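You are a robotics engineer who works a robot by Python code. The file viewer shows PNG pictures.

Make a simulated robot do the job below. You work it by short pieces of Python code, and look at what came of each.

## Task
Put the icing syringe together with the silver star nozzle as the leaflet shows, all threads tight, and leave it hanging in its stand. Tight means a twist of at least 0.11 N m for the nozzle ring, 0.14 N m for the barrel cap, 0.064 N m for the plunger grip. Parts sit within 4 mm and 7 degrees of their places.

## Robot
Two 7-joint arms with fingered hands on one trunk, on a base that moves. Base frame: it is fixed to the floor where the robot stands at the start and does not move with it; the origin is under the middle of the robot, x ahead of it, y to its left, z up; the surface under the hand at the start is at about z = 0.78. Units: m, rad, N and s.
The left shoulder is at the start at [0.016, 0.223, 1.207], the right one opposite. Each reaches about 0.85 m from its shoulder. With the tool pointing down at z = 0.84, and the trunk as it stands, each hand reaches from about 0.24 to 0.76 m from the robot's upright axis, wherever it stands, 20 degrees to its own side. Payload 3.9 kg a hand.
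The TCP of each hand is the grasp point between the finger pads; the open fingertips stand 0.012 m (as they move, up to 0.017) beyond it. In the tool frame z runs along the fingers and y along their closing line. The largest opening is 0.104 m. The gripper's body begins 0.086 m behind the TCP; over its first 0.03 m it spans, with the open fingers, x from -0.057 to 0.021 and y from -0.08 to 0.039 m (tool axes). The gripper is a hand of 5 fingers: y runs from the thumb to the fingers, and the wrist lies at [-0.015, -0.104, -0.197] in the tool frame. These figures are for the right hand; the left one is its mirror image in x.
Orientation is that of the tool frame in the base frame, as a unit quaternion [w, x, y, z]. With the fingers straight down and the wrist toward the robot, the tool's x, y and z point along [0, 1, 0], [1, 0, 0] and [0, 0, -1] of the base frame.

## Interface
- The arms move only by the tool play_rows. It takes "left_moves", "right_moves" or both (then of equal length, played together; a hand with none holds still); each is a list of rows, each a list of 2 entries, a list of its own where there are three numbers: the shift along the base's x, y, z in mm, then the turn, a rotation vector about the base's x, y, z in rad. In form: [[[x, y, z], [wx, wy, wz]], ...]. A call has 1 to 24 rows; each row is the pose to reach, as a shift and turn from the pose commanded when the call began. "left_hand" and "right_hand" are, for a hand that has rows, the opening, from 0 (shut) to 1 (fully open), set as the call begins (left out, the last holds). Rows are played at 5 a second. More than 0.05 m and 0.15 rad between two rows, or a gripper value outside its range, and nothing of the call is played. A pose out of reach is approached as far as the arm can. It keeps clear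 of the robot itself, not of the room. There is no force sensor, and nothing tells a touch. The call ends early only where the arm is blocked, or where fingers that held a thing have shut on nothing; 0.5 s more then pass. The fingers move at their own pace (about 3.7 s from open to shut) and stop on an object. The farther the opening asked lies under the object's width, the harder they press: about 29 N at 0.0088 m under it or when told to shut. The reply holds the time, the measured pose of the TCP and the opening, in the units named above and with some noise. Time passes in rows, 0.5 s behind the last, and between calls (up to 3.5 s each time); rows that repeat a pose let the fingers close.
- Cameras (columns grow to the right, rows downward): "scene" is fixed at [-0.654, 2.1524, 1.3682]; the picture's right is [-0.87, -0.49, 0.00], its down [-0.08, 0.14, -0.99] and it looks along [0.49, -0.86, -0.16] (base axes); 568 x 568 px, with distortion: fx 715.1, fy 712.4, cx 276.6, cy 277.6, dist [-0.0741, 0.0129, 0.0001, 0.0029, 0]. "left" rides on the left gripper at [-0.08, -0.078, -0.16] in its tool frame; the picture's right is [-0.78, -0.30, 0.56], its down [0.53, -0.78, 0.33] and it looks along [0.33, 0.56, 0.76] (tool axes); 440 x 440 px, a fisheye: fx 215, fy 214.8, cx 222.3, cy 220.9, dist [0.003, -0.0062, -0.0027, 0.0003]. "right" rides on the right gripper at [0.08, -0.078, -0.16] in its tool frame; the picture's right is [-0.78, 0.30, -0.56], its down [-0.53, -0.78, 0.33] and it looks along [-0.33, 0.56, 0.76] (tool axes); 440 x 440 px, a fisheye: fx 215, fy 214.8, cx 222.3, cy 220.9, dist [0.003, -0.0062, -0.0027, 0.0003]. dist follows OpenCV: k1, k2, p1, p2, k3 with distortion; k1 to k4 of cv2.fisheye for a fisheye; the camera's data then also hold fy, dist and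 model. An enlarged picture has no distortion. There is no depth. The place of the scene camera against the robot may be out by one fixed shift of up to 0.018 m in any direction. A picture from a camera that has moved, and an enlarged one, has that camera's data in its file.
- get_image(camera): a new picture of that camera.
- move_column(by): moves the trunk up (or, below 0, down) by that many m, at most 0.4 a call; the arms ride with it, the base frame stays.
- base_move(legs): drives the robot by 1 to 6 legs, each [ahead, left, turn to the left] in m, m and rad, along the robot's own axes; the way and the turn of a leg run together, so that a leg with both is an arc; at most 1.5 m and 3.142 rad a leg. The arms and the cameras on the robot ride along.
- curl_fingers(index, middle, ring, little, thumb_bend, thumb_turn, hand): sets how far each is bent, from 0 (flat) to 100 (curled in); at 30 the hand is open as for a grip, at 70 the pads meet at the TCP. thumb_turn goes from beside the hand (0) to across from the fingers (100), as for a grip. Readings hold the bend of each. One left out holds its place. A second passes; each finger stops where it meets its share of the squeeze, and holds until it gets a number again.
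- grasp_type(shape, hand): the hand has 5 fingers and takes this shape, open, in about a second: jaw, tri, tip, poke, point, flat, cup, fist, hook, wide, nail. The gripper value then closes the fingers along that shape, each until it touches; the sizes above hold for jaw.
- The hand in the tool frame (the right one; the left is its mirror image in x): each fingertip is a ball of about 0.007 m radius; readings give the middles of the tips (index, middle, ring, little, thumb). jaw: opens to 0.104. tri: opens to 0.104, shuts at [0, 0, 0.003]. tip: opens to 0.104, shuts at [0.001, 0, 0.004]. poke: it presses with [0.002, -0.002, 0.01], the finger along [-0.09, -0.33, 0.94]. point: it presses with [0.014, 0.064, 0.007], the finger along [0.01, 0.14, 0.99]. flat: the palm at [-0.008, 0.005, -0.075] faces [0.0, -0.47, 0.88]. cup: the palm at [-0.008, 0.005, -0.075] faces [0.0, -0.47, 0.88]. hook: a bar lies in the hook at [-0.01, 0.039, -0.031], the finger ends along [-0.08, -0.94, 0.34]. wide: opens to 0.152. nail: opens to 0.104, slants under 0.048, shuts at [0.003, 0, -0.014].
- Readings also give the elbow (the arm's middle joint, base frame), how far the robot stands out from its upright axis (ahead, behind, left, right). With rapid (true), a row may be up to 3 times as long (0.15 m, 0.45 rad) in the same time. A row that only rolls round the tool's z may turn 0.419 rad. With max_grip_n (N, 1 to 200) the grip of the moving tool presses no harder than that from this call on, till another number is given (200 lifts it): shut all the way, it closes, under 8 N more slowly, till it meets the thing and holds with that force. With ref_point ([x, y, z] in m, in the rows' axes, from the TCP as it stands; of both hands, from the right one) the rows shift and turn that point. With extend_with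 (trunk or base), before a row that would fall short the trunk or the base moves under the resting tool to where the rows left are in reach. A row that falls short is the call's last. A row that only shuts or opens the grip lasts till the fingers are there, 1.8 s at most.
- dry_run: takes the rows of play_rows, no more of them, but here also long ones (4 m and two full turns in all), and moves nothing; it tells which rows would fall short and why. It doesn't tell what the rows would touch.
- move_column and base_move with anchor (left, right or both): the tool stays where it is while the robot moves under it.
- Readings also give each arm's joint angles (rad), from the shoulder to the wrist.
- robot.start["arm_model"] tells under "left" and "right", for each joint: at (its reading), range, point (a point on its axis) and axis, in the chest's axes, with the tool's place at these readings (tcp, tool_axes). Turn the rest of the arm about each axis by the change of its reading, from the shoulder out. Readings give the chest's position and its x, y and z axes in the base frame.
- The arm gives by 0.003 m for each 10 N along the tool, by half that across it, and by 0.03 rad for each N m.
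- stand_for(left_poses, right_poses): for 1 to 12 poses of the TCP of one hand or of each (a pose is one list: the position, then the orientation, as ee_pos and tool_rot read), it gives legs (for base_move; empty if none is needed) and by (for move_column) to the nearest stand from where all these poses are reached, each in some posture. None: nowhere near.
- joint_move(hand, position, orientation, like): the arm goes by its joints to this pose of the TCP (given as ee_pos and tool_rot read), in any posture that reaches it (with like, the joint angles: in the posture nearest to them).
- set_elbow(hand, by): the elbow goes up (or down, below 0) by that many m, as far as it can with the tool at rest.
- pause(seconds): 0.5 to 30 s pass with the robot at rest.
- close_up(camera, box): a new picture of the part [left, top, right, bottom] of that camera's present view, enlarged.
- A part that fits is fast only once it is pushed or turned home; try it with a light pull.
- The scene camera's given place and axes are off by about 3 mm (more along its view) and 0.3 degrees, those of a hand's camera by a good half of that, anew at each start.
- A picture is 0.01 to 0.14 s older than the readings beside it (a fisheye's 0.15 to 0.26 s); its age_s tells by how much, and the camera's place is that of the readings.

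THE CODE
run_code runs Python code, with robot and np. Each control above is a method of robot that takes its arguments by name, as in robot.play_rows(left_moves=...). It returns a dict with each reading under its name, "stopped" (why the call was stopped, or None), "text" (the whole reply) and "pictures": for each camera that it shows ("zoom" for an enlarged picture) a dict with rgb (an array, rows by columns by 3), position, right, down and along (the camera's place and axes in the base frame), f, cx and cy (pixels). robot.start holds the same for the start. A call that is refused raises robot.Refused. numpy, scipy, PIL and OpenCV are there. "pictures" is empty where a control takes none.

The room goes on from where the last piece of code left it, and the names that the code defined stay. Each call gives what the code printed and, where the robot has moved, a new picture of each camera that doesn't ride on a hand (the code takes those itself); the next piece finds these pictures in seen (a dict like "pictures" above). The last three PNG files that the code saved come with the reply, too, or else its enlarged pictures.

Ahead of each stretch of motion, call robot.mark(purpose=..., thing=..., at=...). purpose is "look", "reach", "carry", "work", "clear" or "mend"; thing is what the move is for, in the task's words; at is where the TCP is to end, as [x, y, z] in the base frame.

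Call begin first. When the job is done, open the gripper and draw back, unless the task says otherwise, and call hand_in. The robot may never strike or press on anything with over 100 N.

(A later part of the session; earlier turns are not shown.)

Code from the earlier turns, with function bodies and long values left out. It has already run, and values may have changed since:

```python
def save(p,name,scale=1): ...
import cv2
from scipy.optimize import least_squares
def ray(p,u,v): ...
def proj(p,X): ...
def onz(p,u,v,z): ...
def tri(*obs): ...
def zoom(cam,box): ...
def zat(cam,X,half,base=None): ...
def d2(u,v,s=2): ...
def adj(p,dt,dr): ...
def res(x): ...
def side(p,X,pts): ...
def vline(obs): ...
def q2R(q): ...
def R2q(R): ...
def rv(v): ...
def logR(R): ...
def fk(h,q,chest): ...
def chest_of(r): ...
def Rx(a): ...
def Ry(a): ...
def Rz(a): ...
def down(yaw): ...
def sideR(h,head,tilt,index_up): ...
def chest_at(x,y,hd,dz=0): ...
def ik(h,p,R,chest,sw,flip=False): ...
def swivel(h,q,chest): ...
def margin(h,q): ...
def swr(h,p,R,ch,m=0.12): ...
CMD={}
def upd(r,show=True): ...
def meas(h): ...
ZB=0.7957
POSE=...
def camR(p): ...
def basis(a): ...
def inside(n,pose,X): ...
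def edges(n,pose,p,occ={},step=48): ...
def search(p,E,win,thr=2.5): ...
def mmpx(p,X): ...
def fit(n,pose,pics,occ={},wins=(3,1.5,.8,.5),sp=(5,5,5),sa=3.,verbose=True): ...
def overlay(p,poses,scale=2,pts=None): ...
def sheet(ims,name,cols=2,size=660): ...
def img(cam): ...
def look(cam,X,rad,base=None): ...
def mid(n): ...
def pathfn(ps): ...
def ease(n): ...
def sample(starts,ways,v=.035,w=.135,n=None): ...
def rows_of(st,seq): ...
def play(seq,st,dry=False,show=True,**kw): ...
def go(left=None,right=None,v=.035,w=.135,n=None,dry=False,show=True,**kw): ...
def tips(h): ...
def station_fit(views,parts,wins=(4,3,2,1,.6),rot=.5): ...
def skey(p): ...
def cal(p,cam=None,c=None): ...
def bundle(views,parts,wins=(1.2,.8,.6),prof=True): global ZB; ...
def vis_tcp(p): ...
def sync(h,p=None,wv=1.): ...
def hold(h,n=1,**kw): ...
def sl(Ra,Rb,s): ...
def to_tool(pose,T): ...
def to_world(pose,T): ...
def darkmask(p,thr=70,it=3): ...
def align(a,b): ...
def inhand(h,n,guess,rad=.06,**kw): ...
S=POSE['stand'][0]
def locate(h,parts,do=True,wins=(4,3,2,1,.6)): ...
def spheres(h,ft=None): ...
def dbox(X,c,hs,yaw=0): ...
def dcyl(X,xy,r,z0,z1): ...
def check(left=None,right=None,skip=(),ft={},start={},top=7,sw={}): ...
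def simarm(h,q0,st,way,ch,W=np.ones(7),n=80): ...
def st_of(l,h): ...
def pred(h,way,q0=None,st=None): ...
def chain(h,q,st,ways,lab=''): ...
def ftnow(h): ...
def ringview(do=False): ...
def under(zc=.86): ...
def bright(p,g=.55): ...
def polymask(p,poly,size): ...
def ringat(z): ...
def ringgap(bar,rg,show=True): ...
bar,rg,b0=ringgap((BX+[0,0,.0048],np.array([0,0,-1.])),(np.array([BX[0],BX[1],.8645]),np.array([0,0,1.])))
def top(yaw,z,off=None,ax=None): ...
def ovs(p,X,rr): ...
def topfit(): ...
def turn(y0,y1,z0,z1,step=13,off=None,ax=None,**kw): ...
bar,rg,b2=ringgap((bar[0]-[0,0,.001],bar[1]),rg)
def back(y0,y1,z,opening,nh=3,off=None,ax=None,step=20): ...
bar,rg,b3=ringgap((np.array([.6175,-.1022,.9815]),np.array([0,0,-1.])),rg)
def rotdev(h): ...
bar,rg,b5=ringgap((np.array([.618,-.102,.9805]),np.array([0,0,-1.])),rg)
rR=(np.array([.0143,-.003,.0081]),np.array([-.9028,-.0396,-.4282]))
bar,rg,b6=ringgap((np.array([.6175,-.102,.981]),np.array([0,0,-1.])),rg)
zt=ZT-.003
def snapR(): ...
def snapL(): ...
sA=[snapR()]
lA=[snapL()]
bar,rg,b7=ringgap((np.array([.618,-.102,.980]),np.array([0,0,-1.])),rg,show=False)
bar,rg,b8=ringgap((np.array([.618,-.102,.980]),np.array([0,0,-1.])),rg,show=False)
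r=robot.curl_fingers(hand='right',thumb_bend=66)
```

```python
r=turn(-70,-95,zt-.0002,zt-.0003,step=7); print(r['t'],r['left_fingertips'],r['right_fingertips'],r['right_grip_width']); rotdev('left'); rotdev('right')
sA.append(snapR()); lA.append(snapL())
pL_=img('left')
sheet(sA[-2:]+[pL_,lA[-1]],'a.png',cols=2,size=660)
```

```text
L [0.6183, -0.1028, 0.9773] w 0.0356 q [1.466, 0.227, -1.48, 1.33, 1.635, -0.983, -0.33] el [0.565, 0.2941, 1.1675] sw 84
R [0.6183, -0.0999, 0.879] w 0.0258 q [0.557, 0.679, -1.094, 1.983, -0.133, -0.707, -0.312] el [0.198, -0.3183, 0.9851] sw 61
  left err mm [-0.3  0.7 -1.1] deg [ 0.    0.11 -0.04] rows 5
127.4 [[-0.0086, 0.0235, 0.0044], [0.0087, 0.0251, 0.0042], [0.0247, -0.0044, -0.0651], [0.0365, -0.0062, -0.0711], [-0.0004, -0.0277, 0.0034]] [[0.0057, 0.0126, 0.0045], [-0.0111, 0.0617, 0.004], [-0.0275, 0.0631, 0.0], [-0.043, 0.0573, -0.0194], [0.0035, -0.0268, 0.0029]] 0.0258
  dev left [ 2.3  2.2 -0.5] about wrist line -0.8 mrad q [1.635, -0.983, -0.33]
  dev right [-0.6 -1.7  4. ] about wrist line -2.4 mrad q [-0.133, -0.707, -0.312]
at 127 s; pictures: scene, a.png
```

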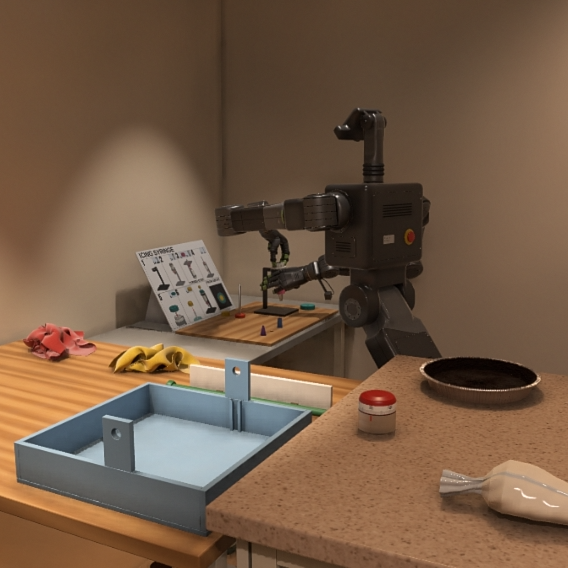

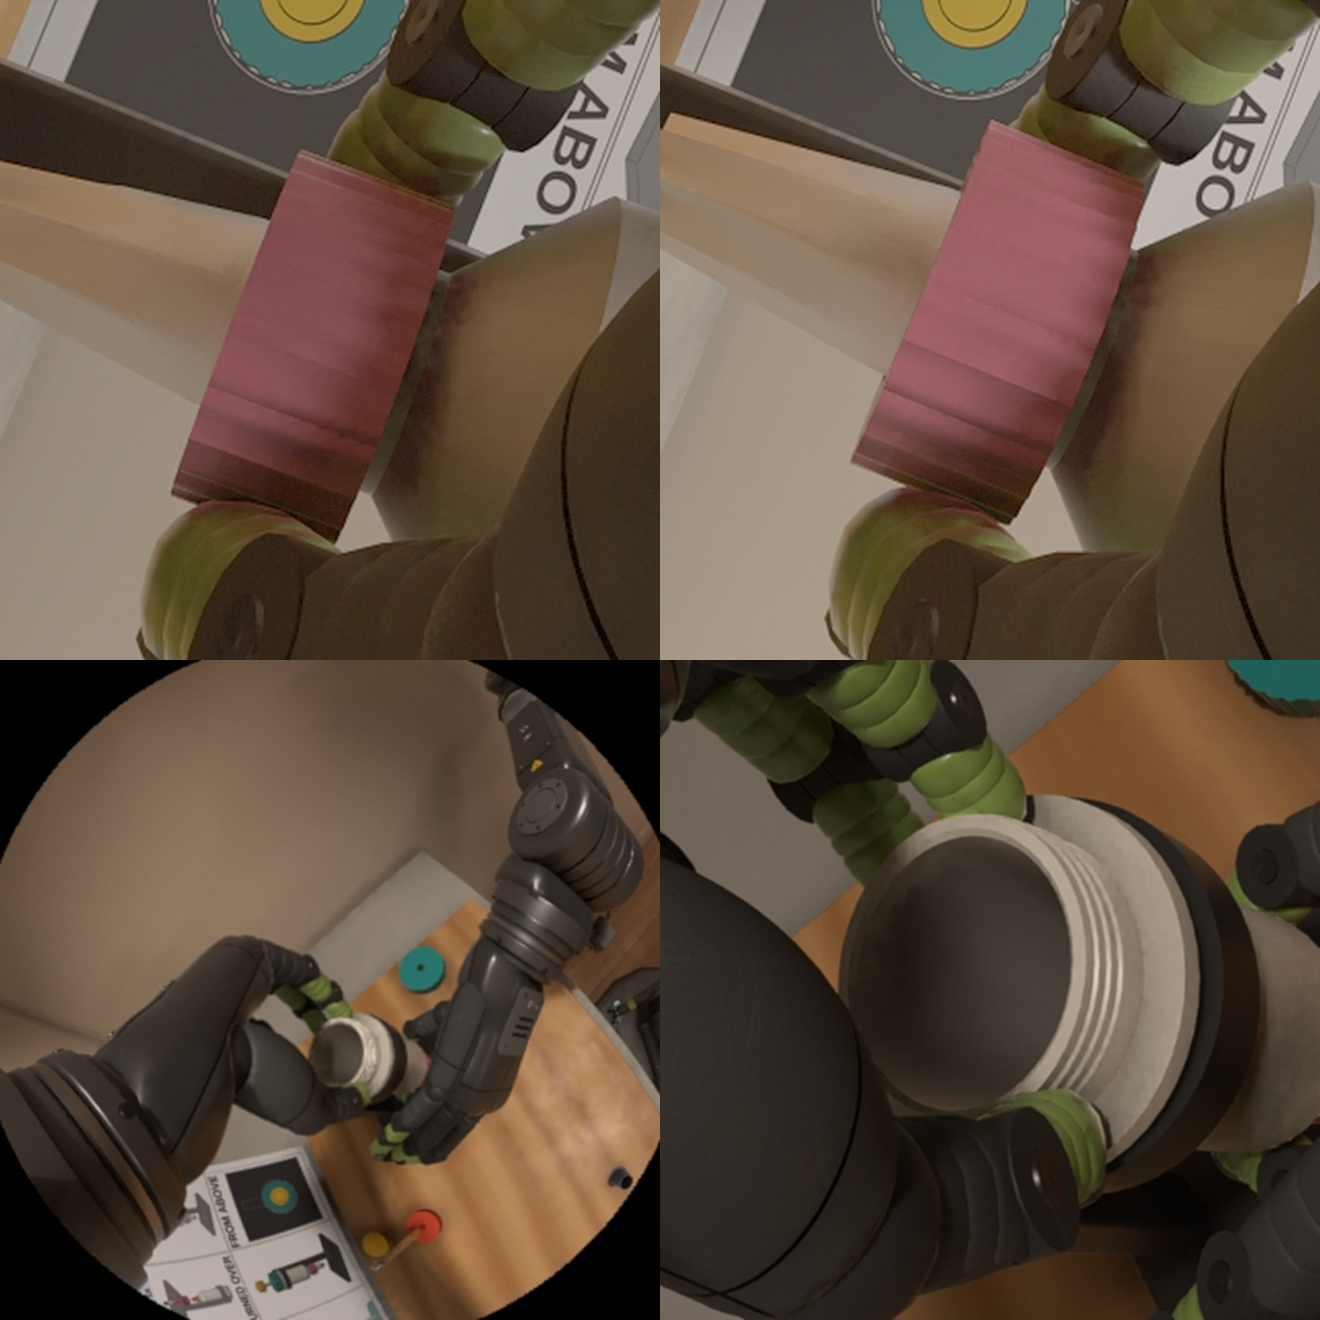

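```python
LEAF=(np.array([.8165,-.1131,.7898]),np.array([-.874,-.041,.485])); BOARD=(np.array([0,0,ZB]),np.array([0,0,1.]))
def patches(h,spec,boxes=None):
    p0=img(h); out=[]
    for i,(X,rad,pl) in enumerate(spec):
        if boxes is None:
            u,v=proj(cal(p0),X)[0]; half=max(8,p0['f']*rad/np.linalg.norm(np.array(X)-p0['position'])); bx=[max(0,u-half),max(0,v-half),min(440,u+half),min(440,v+half)]
        else: bx=boxes[i]['box']
        z=dict(zoom(h,bx)); z['cam']=h; z['box']=bx; z['pl']=pl; z['X']=np.array(X); z['rad']=rad; out.append(z)
    return out
def motion(A,B,h):
    Xs=[];obs=[]
    for a,b in zip(A,B):
        ga,gb=[cv2.GaussianBlur(cv2.cvtColor(np.asarray(x['rgb']).astype(np.uint8),cv2.COLOR_RGB2GRAY),(0,0),1.) for x in(a,b)]
        gb=np.clip(gb*(ga.mean()/gb.mean()),0,255).astype(np.uint8)
        p=cv2.goodFeaturesToTrack(ga,80,.08,12,blockSize=7)
        if p is None: continue
        q,st_,_=cv2.calcOpticalFlowPyrLK(ga,gb,p,None,winSize=(25,25),maxLevel=3,criteria=(3,50,.001)); ca=cal(a)
        for (u,v),w,s_ in zip(p[:,0],q[:,0],st_[:,0]):
            o,d=ray(ca,u,v); X=o+d*((a['pl'][0]-o)@a['pl'][1])/(d@a['pl'][1])
            if s_ and np.linalg.norm(X-a['X'])<a['rad']*1.15: obs.append((dict(ca,f=b['f'],cx=b['cx'],cy=b['cy']),X,w))
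    T=CMD[h]; Wp=T[0]+T[1]@np.array([.015 if h=='left' else -.015,-.104,-.197]); rh=(T[0]-Wp)/np.linalg.norm(T[0]-Wp)
    def f(x):
        R=rv(x[3:]/1e3); return np.concatenate([proj(c,R.T@(X-Wp-x[:3]/1e3)+Wp)[0]-w for c,X,w in obs]+[x[:3]*.3])
    s=least_squares(f,np.zeros(6),loss='cauchy',f_scale=.3); x=s.x; cov=np.linalg.inv(s.jac.T@s.jac)*np.median(s.fun**2)*2.2
    print('%s n=%d wrist shift mm'%(h,len(obs)),x[:3].round(2),'rot mrad',x[3:].round(2),'about wrist line %.2f +- %.2f'%(x[3:]@rh,np.sqrt(rh@cov[3:,3:]@rh)),'-> twist about z %.3f N m'%(x[3:]@rh/rh[2]/30),'med res %.2f'%np.median(abs(s.fun))); return x
def zpl(z): return (np.array([0,0,z]),np.array([0,0,1.]))
SPEC=[([.845,-.05,.845],.05,LEAF),([.84,.05,.845],.05,LEAF),([.5564,-.2164,.8086],.034,zpl(.8086)),([.4995,.102,.81],.025,zpl(.81)),([.448,-.258,ZB],.02,BOARD)]
A=patches('left',SPEC)
robot.mark(purpose='mend',thing='nozzle ring',at=CMD['right'][0].tolist())
r=robot.curl_fingers(hand='right',index=53,thumb_bend=52,thumb_turn=96); upd(r,False); print(r['t'],r['right_bend'],r['right_fingertips'],r['right_grip_width'])
rotdev('left'); B_=patches('left',SPEC,A); motion(A,B_,'left')
sA.append(snapR())
sheet(sA[-2:]+[overlay(bright(look('scene',[S[0],S[1],.9],.1)),{'stand':POSE['stand'],'ring':rg})],'a.png',cols=3,size=560); sheet(A,'b.png',cols=5,size=300)
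```

```text
128.4 [53.0, 28.0, 28.0, 30.0, 49.0, 97.0] [[0.006, 0.0276, 0.0046], [-0.0111, 0.0617, 0.004], [-0.0275, 0.0631, 0.0], [-0.043, 0.0573, -0.0194], [0.0062, -0.0309, 0.0029]] 0.0451
  dev left [ 2.8  0.5 -0.9] about wrist line 0.3 mrad q [1.632, -0.981, -0.328]
left n=56 wrist shift mm [-0.3  -0.28 -1.43] rot mrad [1.77 0.35 1.63] about wrist line -1.78 +- 0.03 -> twist about z 0.067 N m med res 0.03
at 128 s; pictures: scene, a.png, b.png
```

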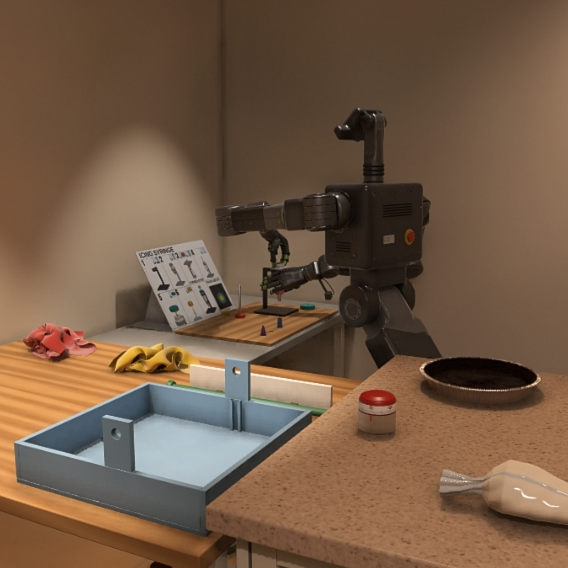

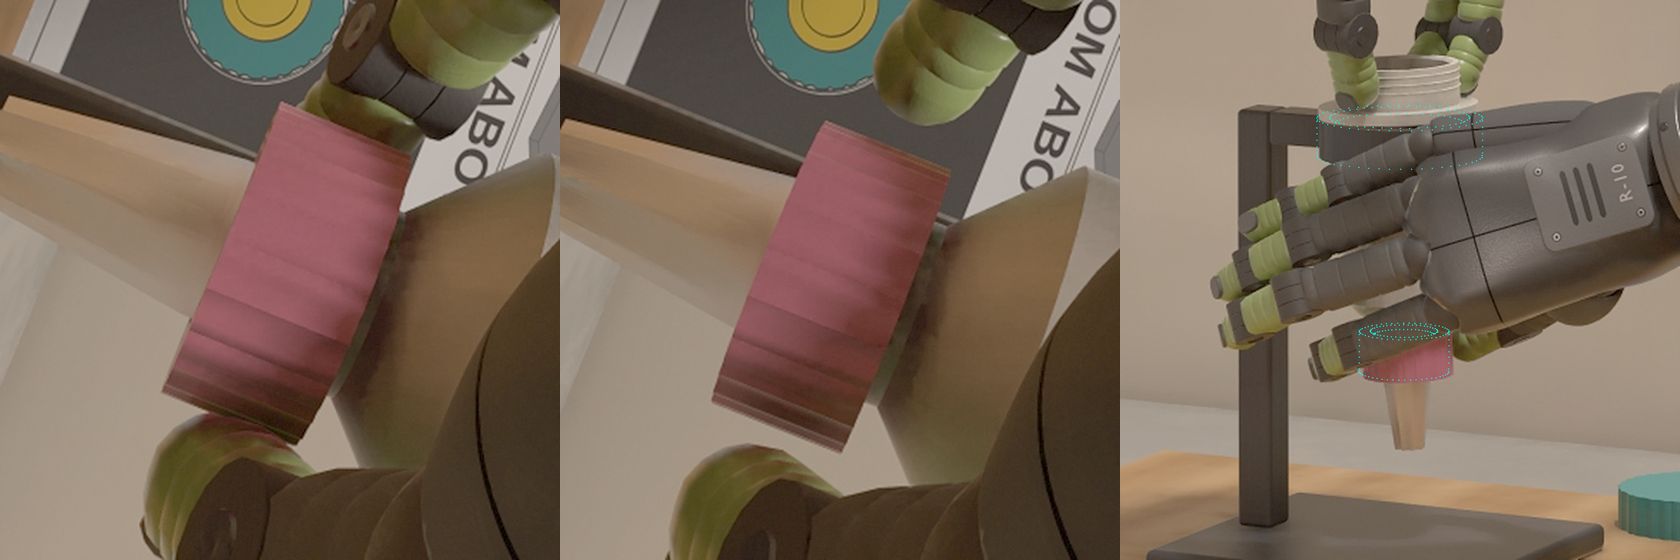

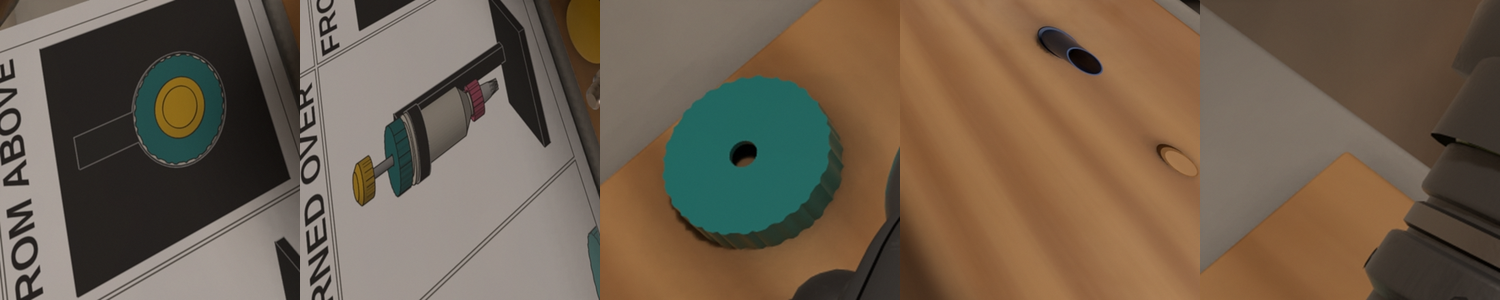

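```python
def gapfit(b,g0,guess=None,wins=(2.5,1.5,.8,.5,.3,.3)):
    p=cal(b); T=vis_tcp(b); o,a=to_world(guess or rR,T); a=a/np.linalg.norm(a); g=g0
    im=np.asarray(b['rgb'],float)
    for w in wins:
        rp=(o,a); bp=(o+a*(.1153+g/1e3),-a)
        m1=search(p,edges('ring',rp,p,{'barrel':bp},step=120),max(1.5,w*mmpx(p,o)),thr=5); m2=search(p,edges('barrel',bp,p,{'ring':rp},step=160),max(1.5,w*mmpx(p,o)),thr=3)
        Xt=(m2['X']-T[0])@T[1]; keep=m2['rh'][:,1]>.08; m2={k:v[keep] for k,v in m2.items()}
        e1,e2=basis(a)
        def f(x):
            R=rv((x[3]*e1+x[4]*e2)*np.pi/180)
            r=np.r_[((proj(p,(m1['X']-o)@R.T+o+x[:3]/1e3)-m1['t'])*m1['n']).sum(1),((proj(p,(m2['X']+a*x[5]/1e3-o)@R.T+o+x[:3]/1e3)-m2['t'])*m2['n']).sum(1)]
            sc=max(.6,w*2); return np.r_[np.sign(r)*sc*np.sqrt(np.log1p((r/sc)**2)),x*.2]
        x=least_squares(f,np.zeros(6)).x; a=rv((x[3]*e1+x[4]*e2)*np.pi/180)@a; o=o+x[:3]/1e3; g+=x[5]
    t=to_tool((o,a),T); print('gap %.2f'%g,t[0]*1e3,t[1],len(m1['X']),len(m2['X']))
    return g,t,overlay(b,{'ring':(o,a),'barrel':(o+a*(.1153+g/1e3),-a)})
ims=[]
for nm,b,g in[('b0',b0,4),('b2',b2,3),('b3',b3,2),('b5',b5,1),('b6',b6,0),('s0',sA[0],0),('b7',b7,-.1),('s1',sA[1],-.1),('b8',b8,-.2),('s2',sA[2],-.2),('s3',sA[3],-.2),('s4',sA[4],-.2),('s6',sA[6],-.3)]:
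    print(nm,end=' '); ims.append(gapfit(b,g)[2])
sheet([ims[i] for i in(4,5,7,9,11,12)],'a.png',cols=3,size=600)
```

```text
b0 gap 3.80 [16.2406 -3.061   6.0911] [-0.9163 -0.0503 -0.3973] 159 95
b2 gap 3.07 [15.5333 -2.6043  7.4149] [-0.9047 -0.0271 -0.4252] 215 94
b3 gap 2.03 [15.5319 -2.6328  7.4965] [-0.8979 -0.0227 -0.4397] 194 112
b5 gap 0.86 [14.4797 -4.2935  7.2597] [-0.8908 -0.029  -0.4534] 196 113
b6 gap -0.12 [14.9149 -4.1523  7.5612] [-0.8914 -0.0318 -0.4521] 201 127
s0 gap -1.96 [14.2178 -4.2985  7.581 ] [-0.8964 -0.0006 -0.4433] 219 248
b7 gap -1.94 [14.8539 -3.7244  7.0008] [-0.9023 -0.0145 -0.4309] 210 255
s1 gap -1.94 [14.7805 -3.7353  7.0657] [-0.902  -0.0145 -0.4314] 205 241
b8 gap -1.86 [15.6173 -3.8607  4.7029] [-0.9062 -0.0158 -0.4225] 190 251
s2 gap -1.87 [15.3921 -4.0185  5.3295] [-0.9068 -0.0142 -0.4213] 179 245
s3 gap -1.86 [14.5052 -6.282   6.7121] [-0.9082  0.0147 -0.4183] 130 241
s4 gap -1.84 [14.6147 -5.5637  5.5173] [-0.9109  0.0082 -0.4125] 123 232
s6 gap -1.87 [15.9467 -3.4407  5.9989] [-0.9108 -0.023  -0.4123] 188 245
at 128 s; pictures: a.png
```

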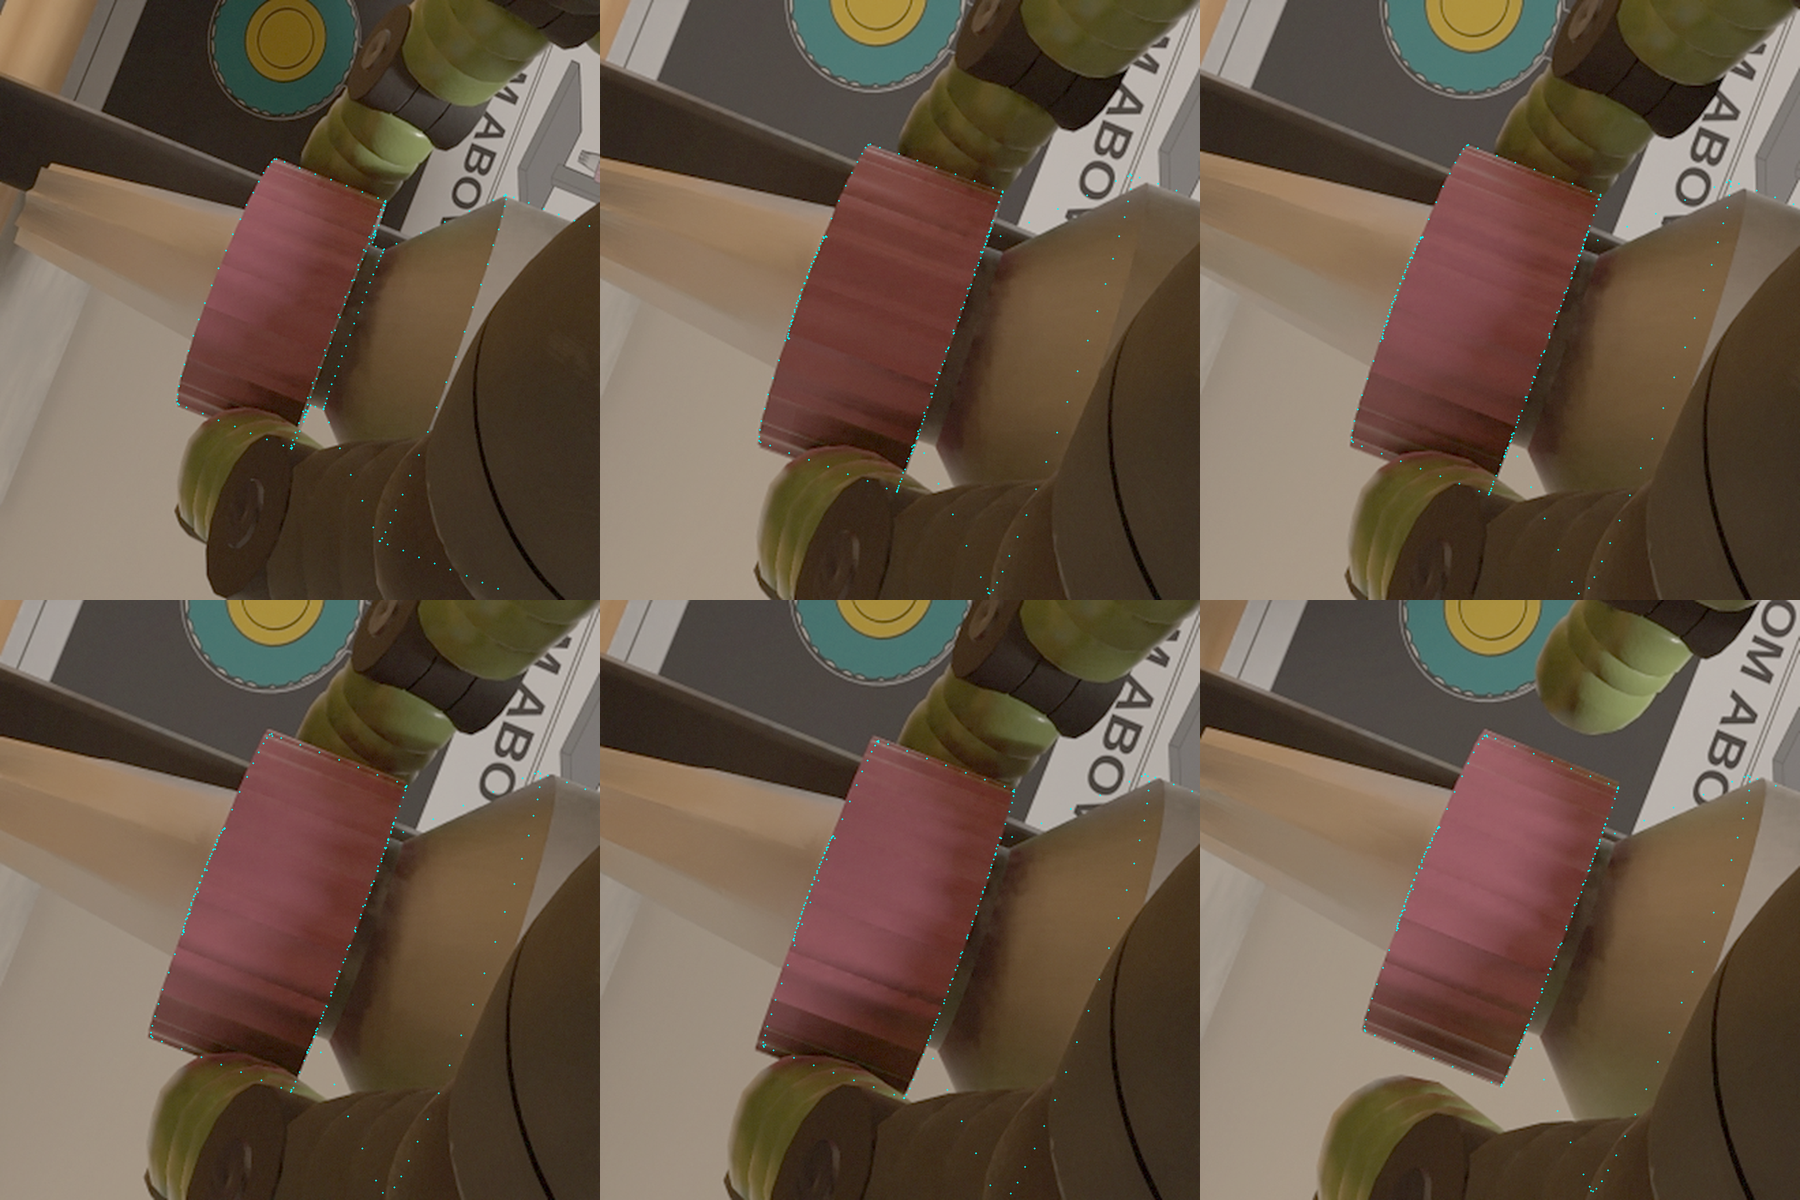

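```python
def gapfit(b,g0,guess=None,wins=(2.5,1.5,1,.8,.5,.4,.3,.3)):
    p=cal(b); T=vis_tcp(b); o,a=to_world(guess or rR,T); a=a/np.linalg.norm(a); g=g0
    for w in wins:
        rp=(o,a); bp=(o+a*(.1153+g/1e3),-a)
        m1=search(p,edges('ring',rp,p,{'barrel':bp},step=120),max(1.5,w*mmpx(p,o)),thr=5); m2=search(p,edges('barrel',bp,p,{'ring':rp},step=200),max(1.5,w*mmpx(p,o)),thr=3)
        keep=(m2['rh'][:,1]>.08)&(m2['rh'][:,1]<.097); m2={k:v[keep] for k,v in m2.items()}
        keep=m1['rh'][:,0]>.016; m1={k:v[keep] for k,v in m1.items()}; w1=np.where(m1['I']!=m1['J'],2.,1.); w2=np.where(m2['I']!=m2['J'],2.,1.)
        e1,e2=basis(a)
        def f(x):
            R=rv((x[3]*e1+x[4]*e2)*np.pi/180)
            r=np.r_[((proj(p,(m1['X']-o)@R.T+o+x[:3]/1e3)-m1['t'])*m1['n']).sum(1),((proj(p,(m2['X']+a*x[5]/1e3-o)@R.T+o+x[:3]/1e3)-m2['t'])*m2['n']).sum(1)]
            sc=max(.6,w*3); return np.r_[np.r_[w1,w2]*np.sign(r)*sc*np.sqrt(np.log1p((r/sc)**2)),x*.2,x[5]*(50 if w>.6 else 0)]
        x=least_squares(f,np.zeros(6)).x; a=rv((x[3]*e1+x[4]*e2)*np.pi/180)@a; o=o+x[:3]/1e3; g+=x[5]
    t=to_tool((o,a),T); print('gap %.2f'%g,t[0]*1e3,t[1],len(m1['X']),len(m2['X']))
    return g,t,overlay(b,{'ring':(o,a),'barrel':(o+a*(.1153+g/1e3),-a)})
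ims=[]
for nm,b,g in[('b0',b0,4),('b2',b2,3),('b3',b3,2),('b5',b5,1),('b6',b6,0),('s0',sA[0],0),('b7',b7,-.1),('s1',sA[1],-.1),('b8',b8,-.2),('s2',sA[2],-.2),('s3',sA[3],-.2),('s4',sA[4],-.2),('s5',sA[5],-.2),('s6',sA[6],-.3)]:
    print(nm,end=' '); o=gapfit(b,g); ims.append(o[2])
sheet([ims[i] for i in(4,5,7,9,11,13)],'a.png',cols=3,size=600)
```

```text
b0 gap 3.76 [16.269  -2.9504  6.2179] [-0.9191 -0.0515 -0.3907] 112 28
b2 gap 2.40 [15.8355 -3.3538  5.7378] [-0.8949 -0.0407 -0.4443] 134 45
b3 gap 1.49 [15.8669 -3.1708  6.0641] [-0.8933 -0.0355 -0.448 ] 135 53
b5 gap 0.49 [14.9096 -4.6982  6.3899] [-0.896  -0.0323 -0.4428] 138 53
b6 gap -0.59 [15.6668 -4.928   6.0317] [-0.8986 -0.0353 -0.4374] 131 92
s0 gap -0.35 [14.7723 -5.0976  6.3477] [-0.8981  0.0015 -0.4397] 127 48
b7 gap -0.40 [15.0632 -3.939   6.6041] [-0.9051 -0.0192 -0.4247] 127 72
s1 gap -0.48 [15.4235 -4.6371  5.6444] [-0.9042 -0.0171 -0.4268] 128 68
b8 gap -0.51 [16.8154 -4.9854  2.9014] [-0.9165 -0.0086 -0.3999] 127 63
s2 gap -0.47 [16.7956 -4.9544  3.0064] [-0.9153 -0.0066 -0.4028] 126 56
s3 gap -0.42 [16.4035 -7.8711  3.6525] [-0.9171  0.0206 -0.3981] 126 60
s4 gap -0.37 [16.6086 -7.0696  2.3884] [-0.9203  0.0131 -0.391 ] 138 57
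s5 gap -1.25 [12.7585 -0.9219 10.0045] [-0.9322 -0.0097 -0.3617] 112 39
s6 gap -0.40 [17.1387 -4.2315  3.7885] [-0.9149 -0.0183 -0.4032] 134 66
at 128 s; pictures: a.png
```

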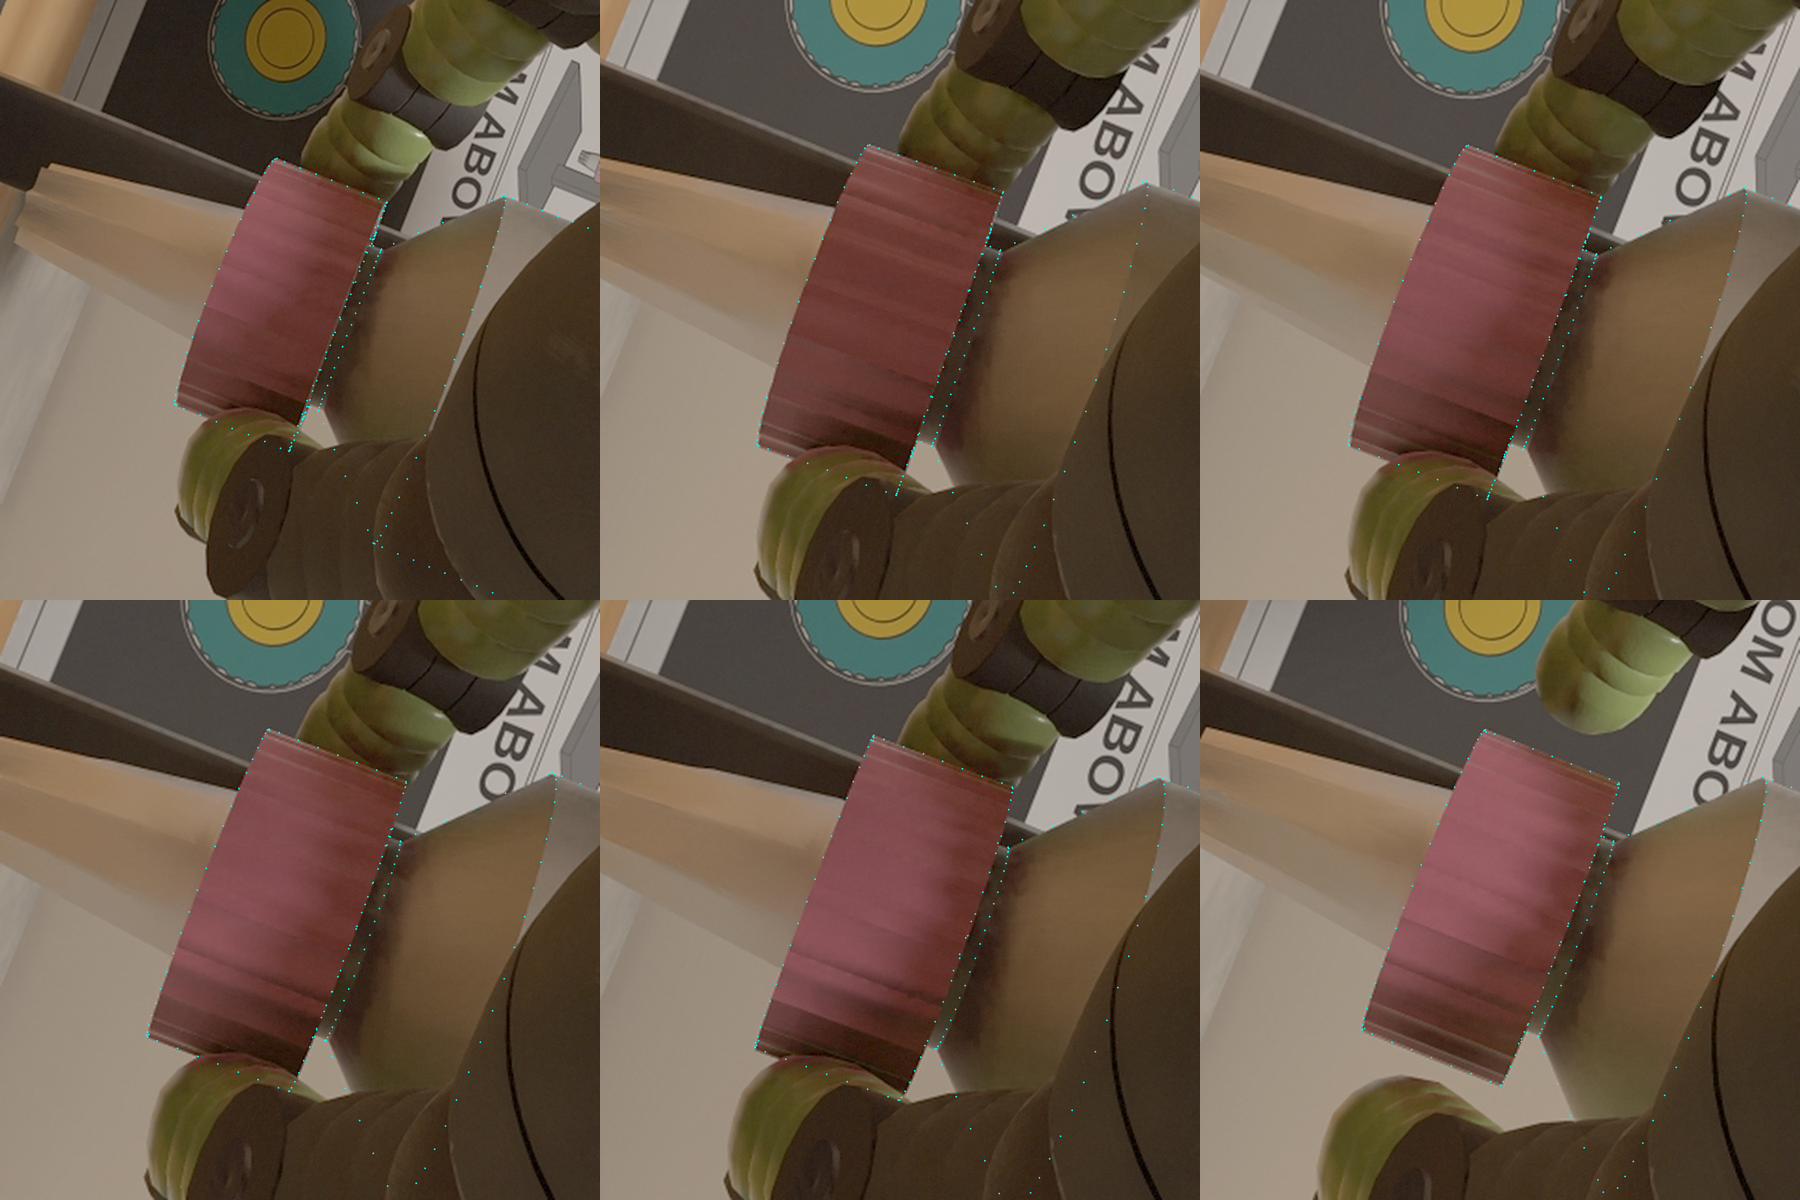

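```python
ps=img('scene'); pl=img('left'); pr=img('right')
z1=look('scene',(0.62,-0.10,0.93),0.13,ps)
sheet([ps,z1,pl,pr],'a.png',2,660)
z2=look('right',(0.6184,-0.1018,0.875),0.05,pr); z3=look('scene',(0.6184,-0.1018,0.875),0.05,ps)
z4=look('left',(0.6184,-0.1018,0.97),0.05,pl); z5=look('scene',(0.6184,-0.1018,0.97),0.05,ps)
sheet([z2,z3,z4,z5],'b.png',2,660)
import os; print([f for f in os.listdir('.') if f.endswith('.png')], os.getcwd())
```

```text
['a.png', 'c.png', 'b.png'] /workdir/runs/start0
at 128 s; pictures: a.png, b.png
```

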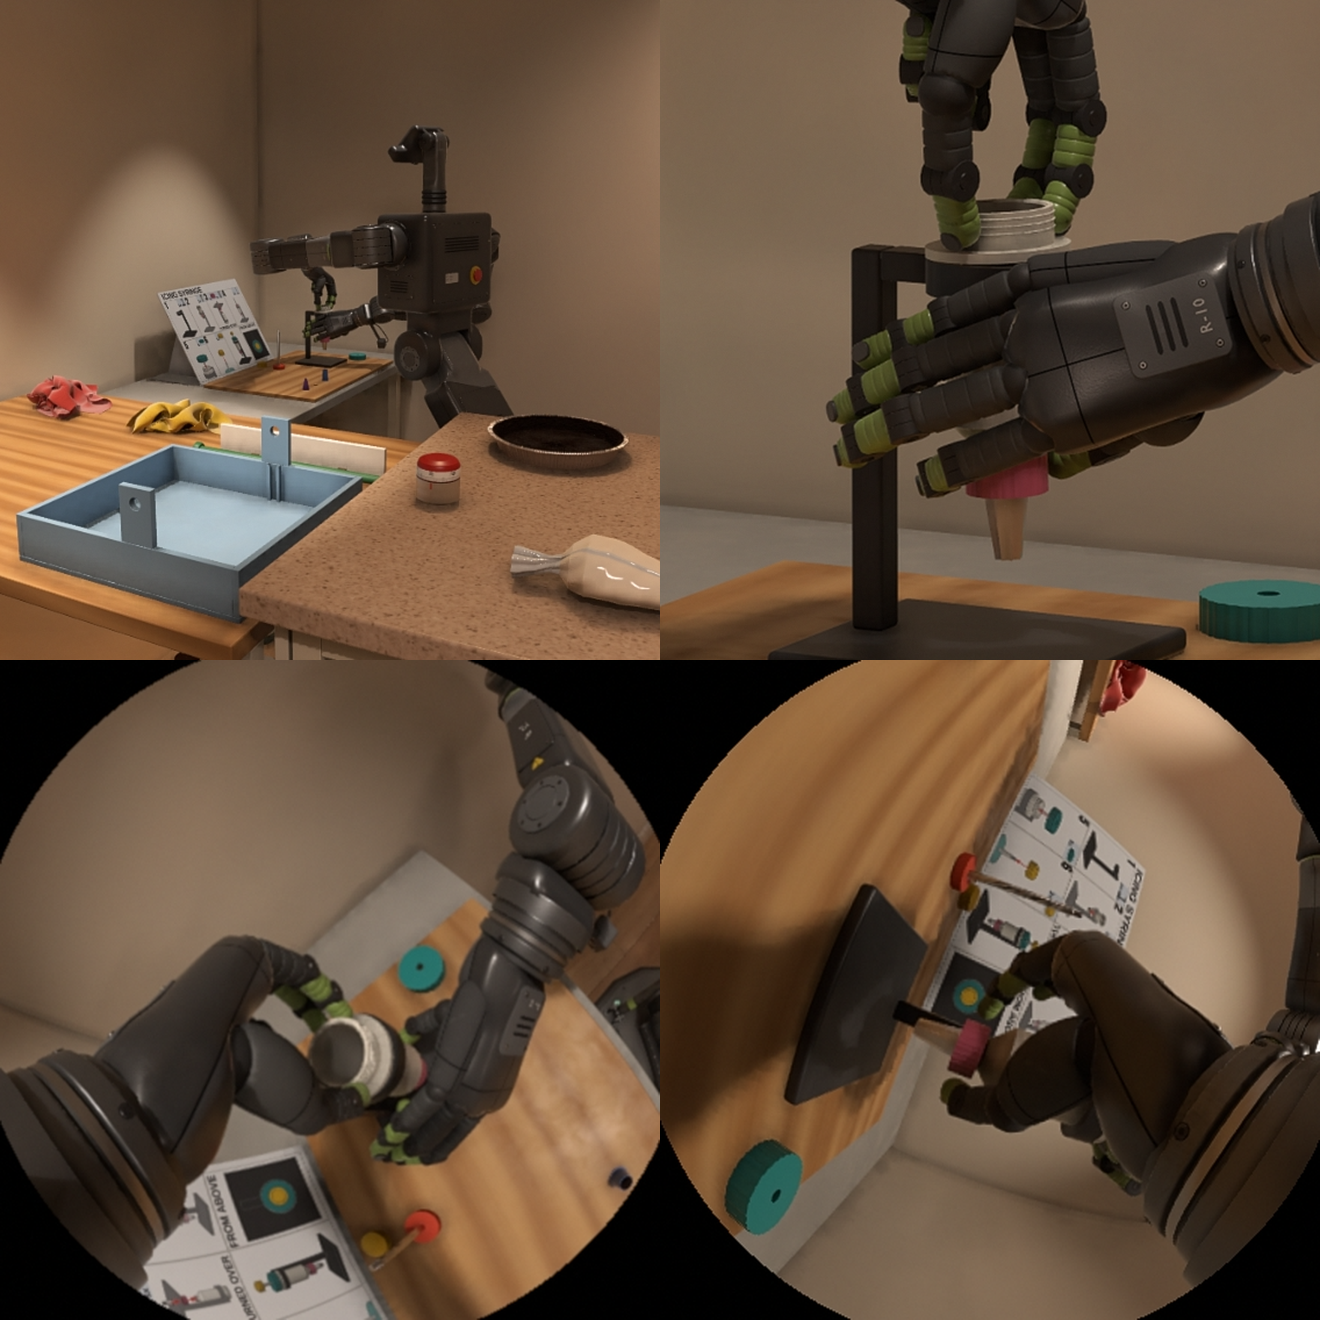

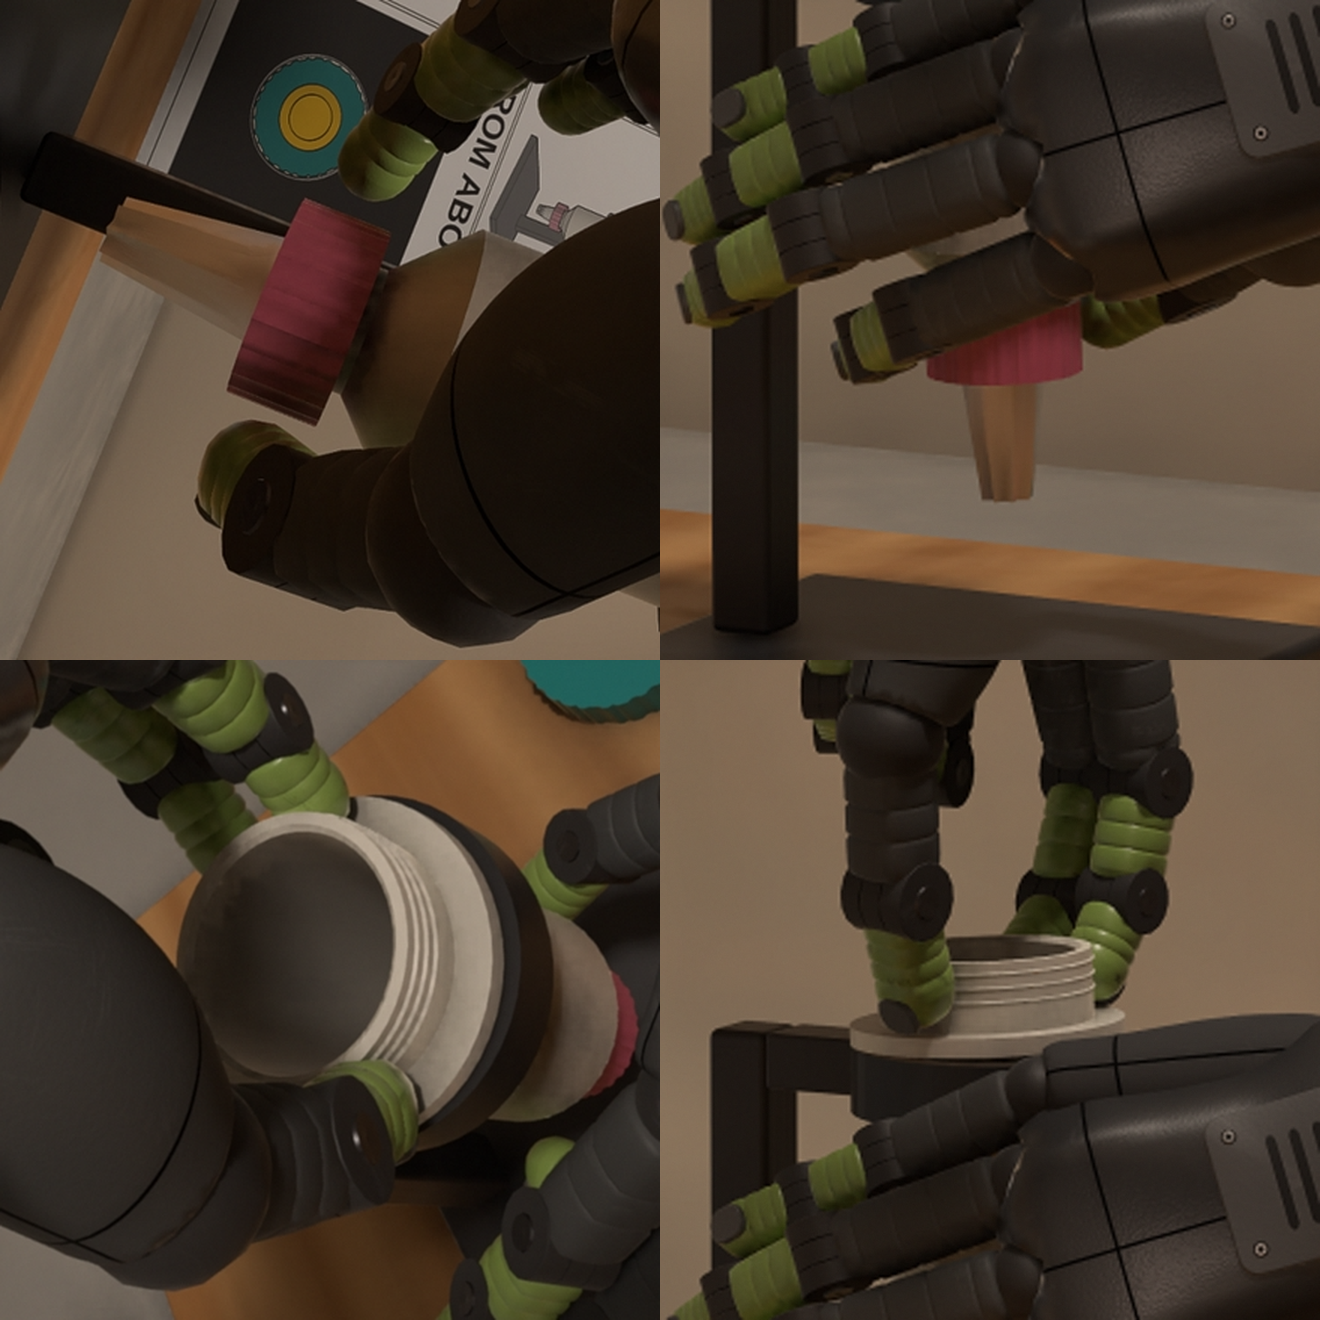

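```python
p,R=CMD['right']; hd=R[:,2].copy(); hd[2]=0; hd/=np.linalg.norm(hd)
tgt=p-hd*0.0025-np.array([0,0,0.0025])
robot.mark(purpose='work',thing='nozzle ring',at=[float(x) for x in tgt])
go(right=[(tgt,R)],n=1,max_grip_n=28)
r=robot.curl_fingers(index=60,thumb_bend=61,thumb_turn=96,hand='right'); upd(r,False); print(r['right_bend'],r['right_fingertips'],r['right_grip_width'])
s7=snapR(); g,t,o1=gapfit(s7,-.4)
sheet([o1,look('scene',(0.6184,-0.1018,0.875),0.05)],'a.png',2,660)
```

```text
L [0.618, -0.1023, 0.9757] w 0.0356 q [1.464, 0.227, -1.482, 1.33, 1.632, -0.981, -0.328] el [0.5628, 0.2918, 1.1678] sw 84
R [0.6169, -0.0984, 0.8775] w 0.0455 q [0.548, 0.679, -1.096, 1.986, -0.141, -0.707, -0.309] el [0.1962, -0.3162, 0.9813] sw 61
  right err mm [-0.8  0.9  0.2] deg [-0.02  0.    0.22] rows 1
[60.0, 28.0, 28.0, 30.0, 48.0, 98.0] [[0.0053, 0.0211, 0.0032], [-0.0111, 0.0617, 0.004], [-0.0275, 0.0631, 0.0], [-0.043, 0.0573, -0.0194], [0.0068, -0.0211, 0.0032]] 0.0273
gap -0.79 [12.3241 -1.7381  6.826 ] [-0.9039 -0.1095 -0.4135] 67 42
at 130 s; pictures: scene, a.png
```

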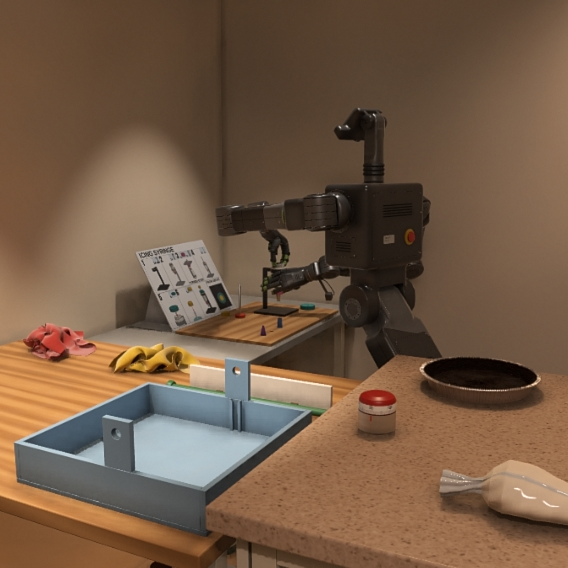

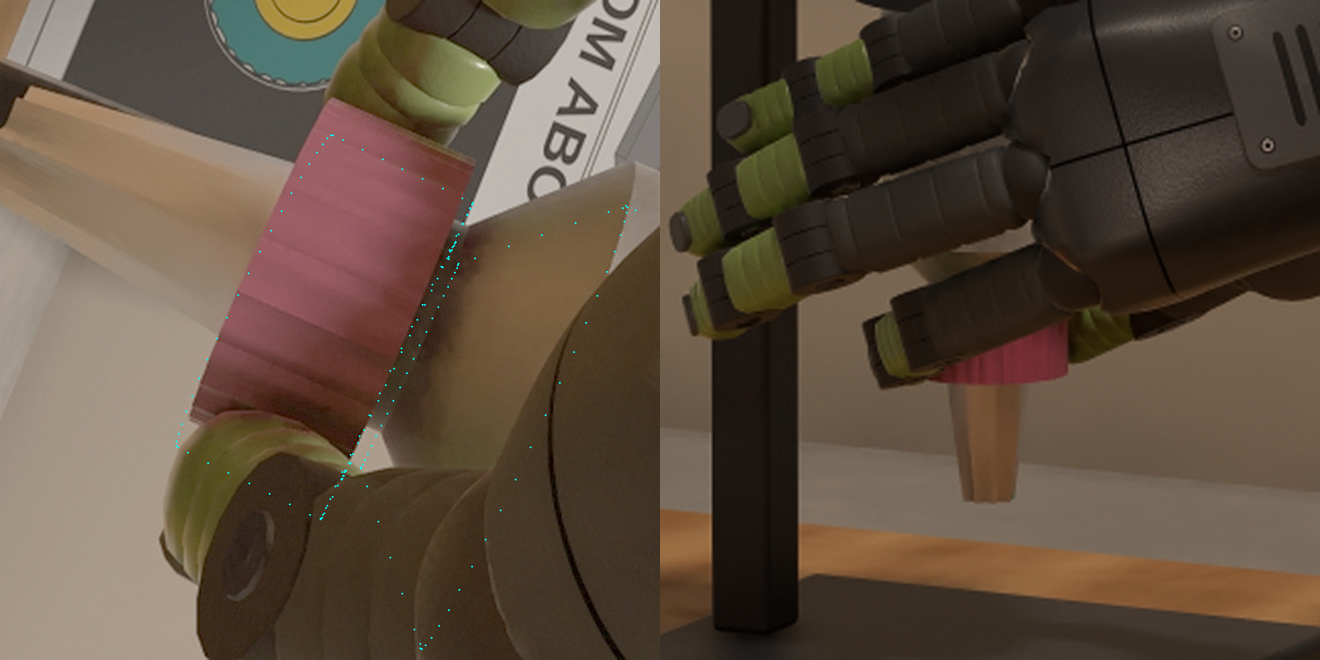

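```python
print(rR)
g,t,o1=gapfit(s7,-.4,guess=(np.array([.014,.0005,.0055]),np.array([-0.9016,-0.0574,-0.4309])))
g,t2,o2=gapfit(s7,-.4,guess=t)
sheet([o1,o2],'a.png',2,660)
e0L=rotdev('left'); e0R=rotdev('right')
```

```text
(array([ 0.0143, -0.003 ,  0.0081]), array([-0.9028, -0.0396, -0.4282]))
gap -0.44 [13.9769  0.5557  4.5232] [-0.9135 -0.0614 -0.4022] 120 47
gap -0.39 [14.0023  0.5626  4.5765] [-0.9144 -0.0586 -0.4005] 127 45
  dev left [ 7.7 -1.3 -1.9] about wrist line 1.4 mrad q [1.632, -0.986, -0.328]
  dev right [-0.2 -1.3  3.6] about wrist line -1.9 mrad q [-0.141, -0.707, -0.309]
at 130 s; pictures: a.png
```

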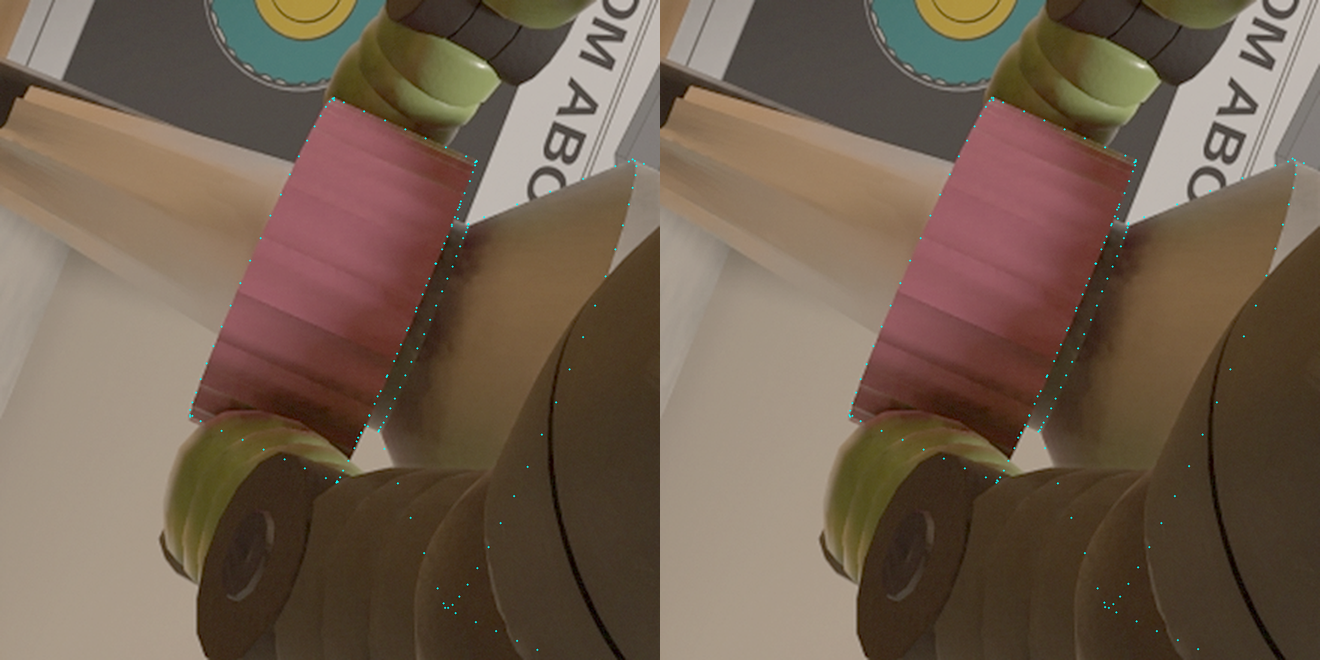

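```python
r=robot.curl_fingers(index=66,thumb_bend=65,thumb_turn=96,hand='right'); upd(r,False); print(r['right_bend'],r['right_fingertips'],r['right_grip_width'], r['left_fingertips'])
s8=snapR(); g,t3,o1=gapfit(s8,-.4,guess=t2); l8=snapL()
e0L=rotdev('left'); e0R=rotdev('right')
sheet([o1,l8],'a.png',2,660)
```

```text
[60.0, 28.0, 28.0, 30.0, 47.0, 98.0] [[0.0078, 0.017, 0.0061], [-0.0111, 0.0617, 0.004], [-0.0275, 0.0631, 0.0], [-0.043, 0.0573, -0.0194], [0.0045, -0.0267, 0.0037]] 0.0285 [[-0.0094, 0.023, 0.0038], [0.0078, 0.0254, 0.0038], [0.0247, -0.0044, -0.0651], [0.0365, -0.0062, -0.0711], [0.001, -0.0276, 0.003]]
gap -1.30 [15.739   0.4069 -1.2052] [-0.8969 -0.0819 -0.4347] 117 18
  dev left [ 1.8  0.6 -0.1] about wrist line -0.3 mrad q [1.632, -0.981, -0.33]
  dev right [ 0.5 -2.7  4.6] about wrist line -1.8 mrad q [-0.143, -0.702, -0.309]
at 132 s; pictures: scene, a.png
```

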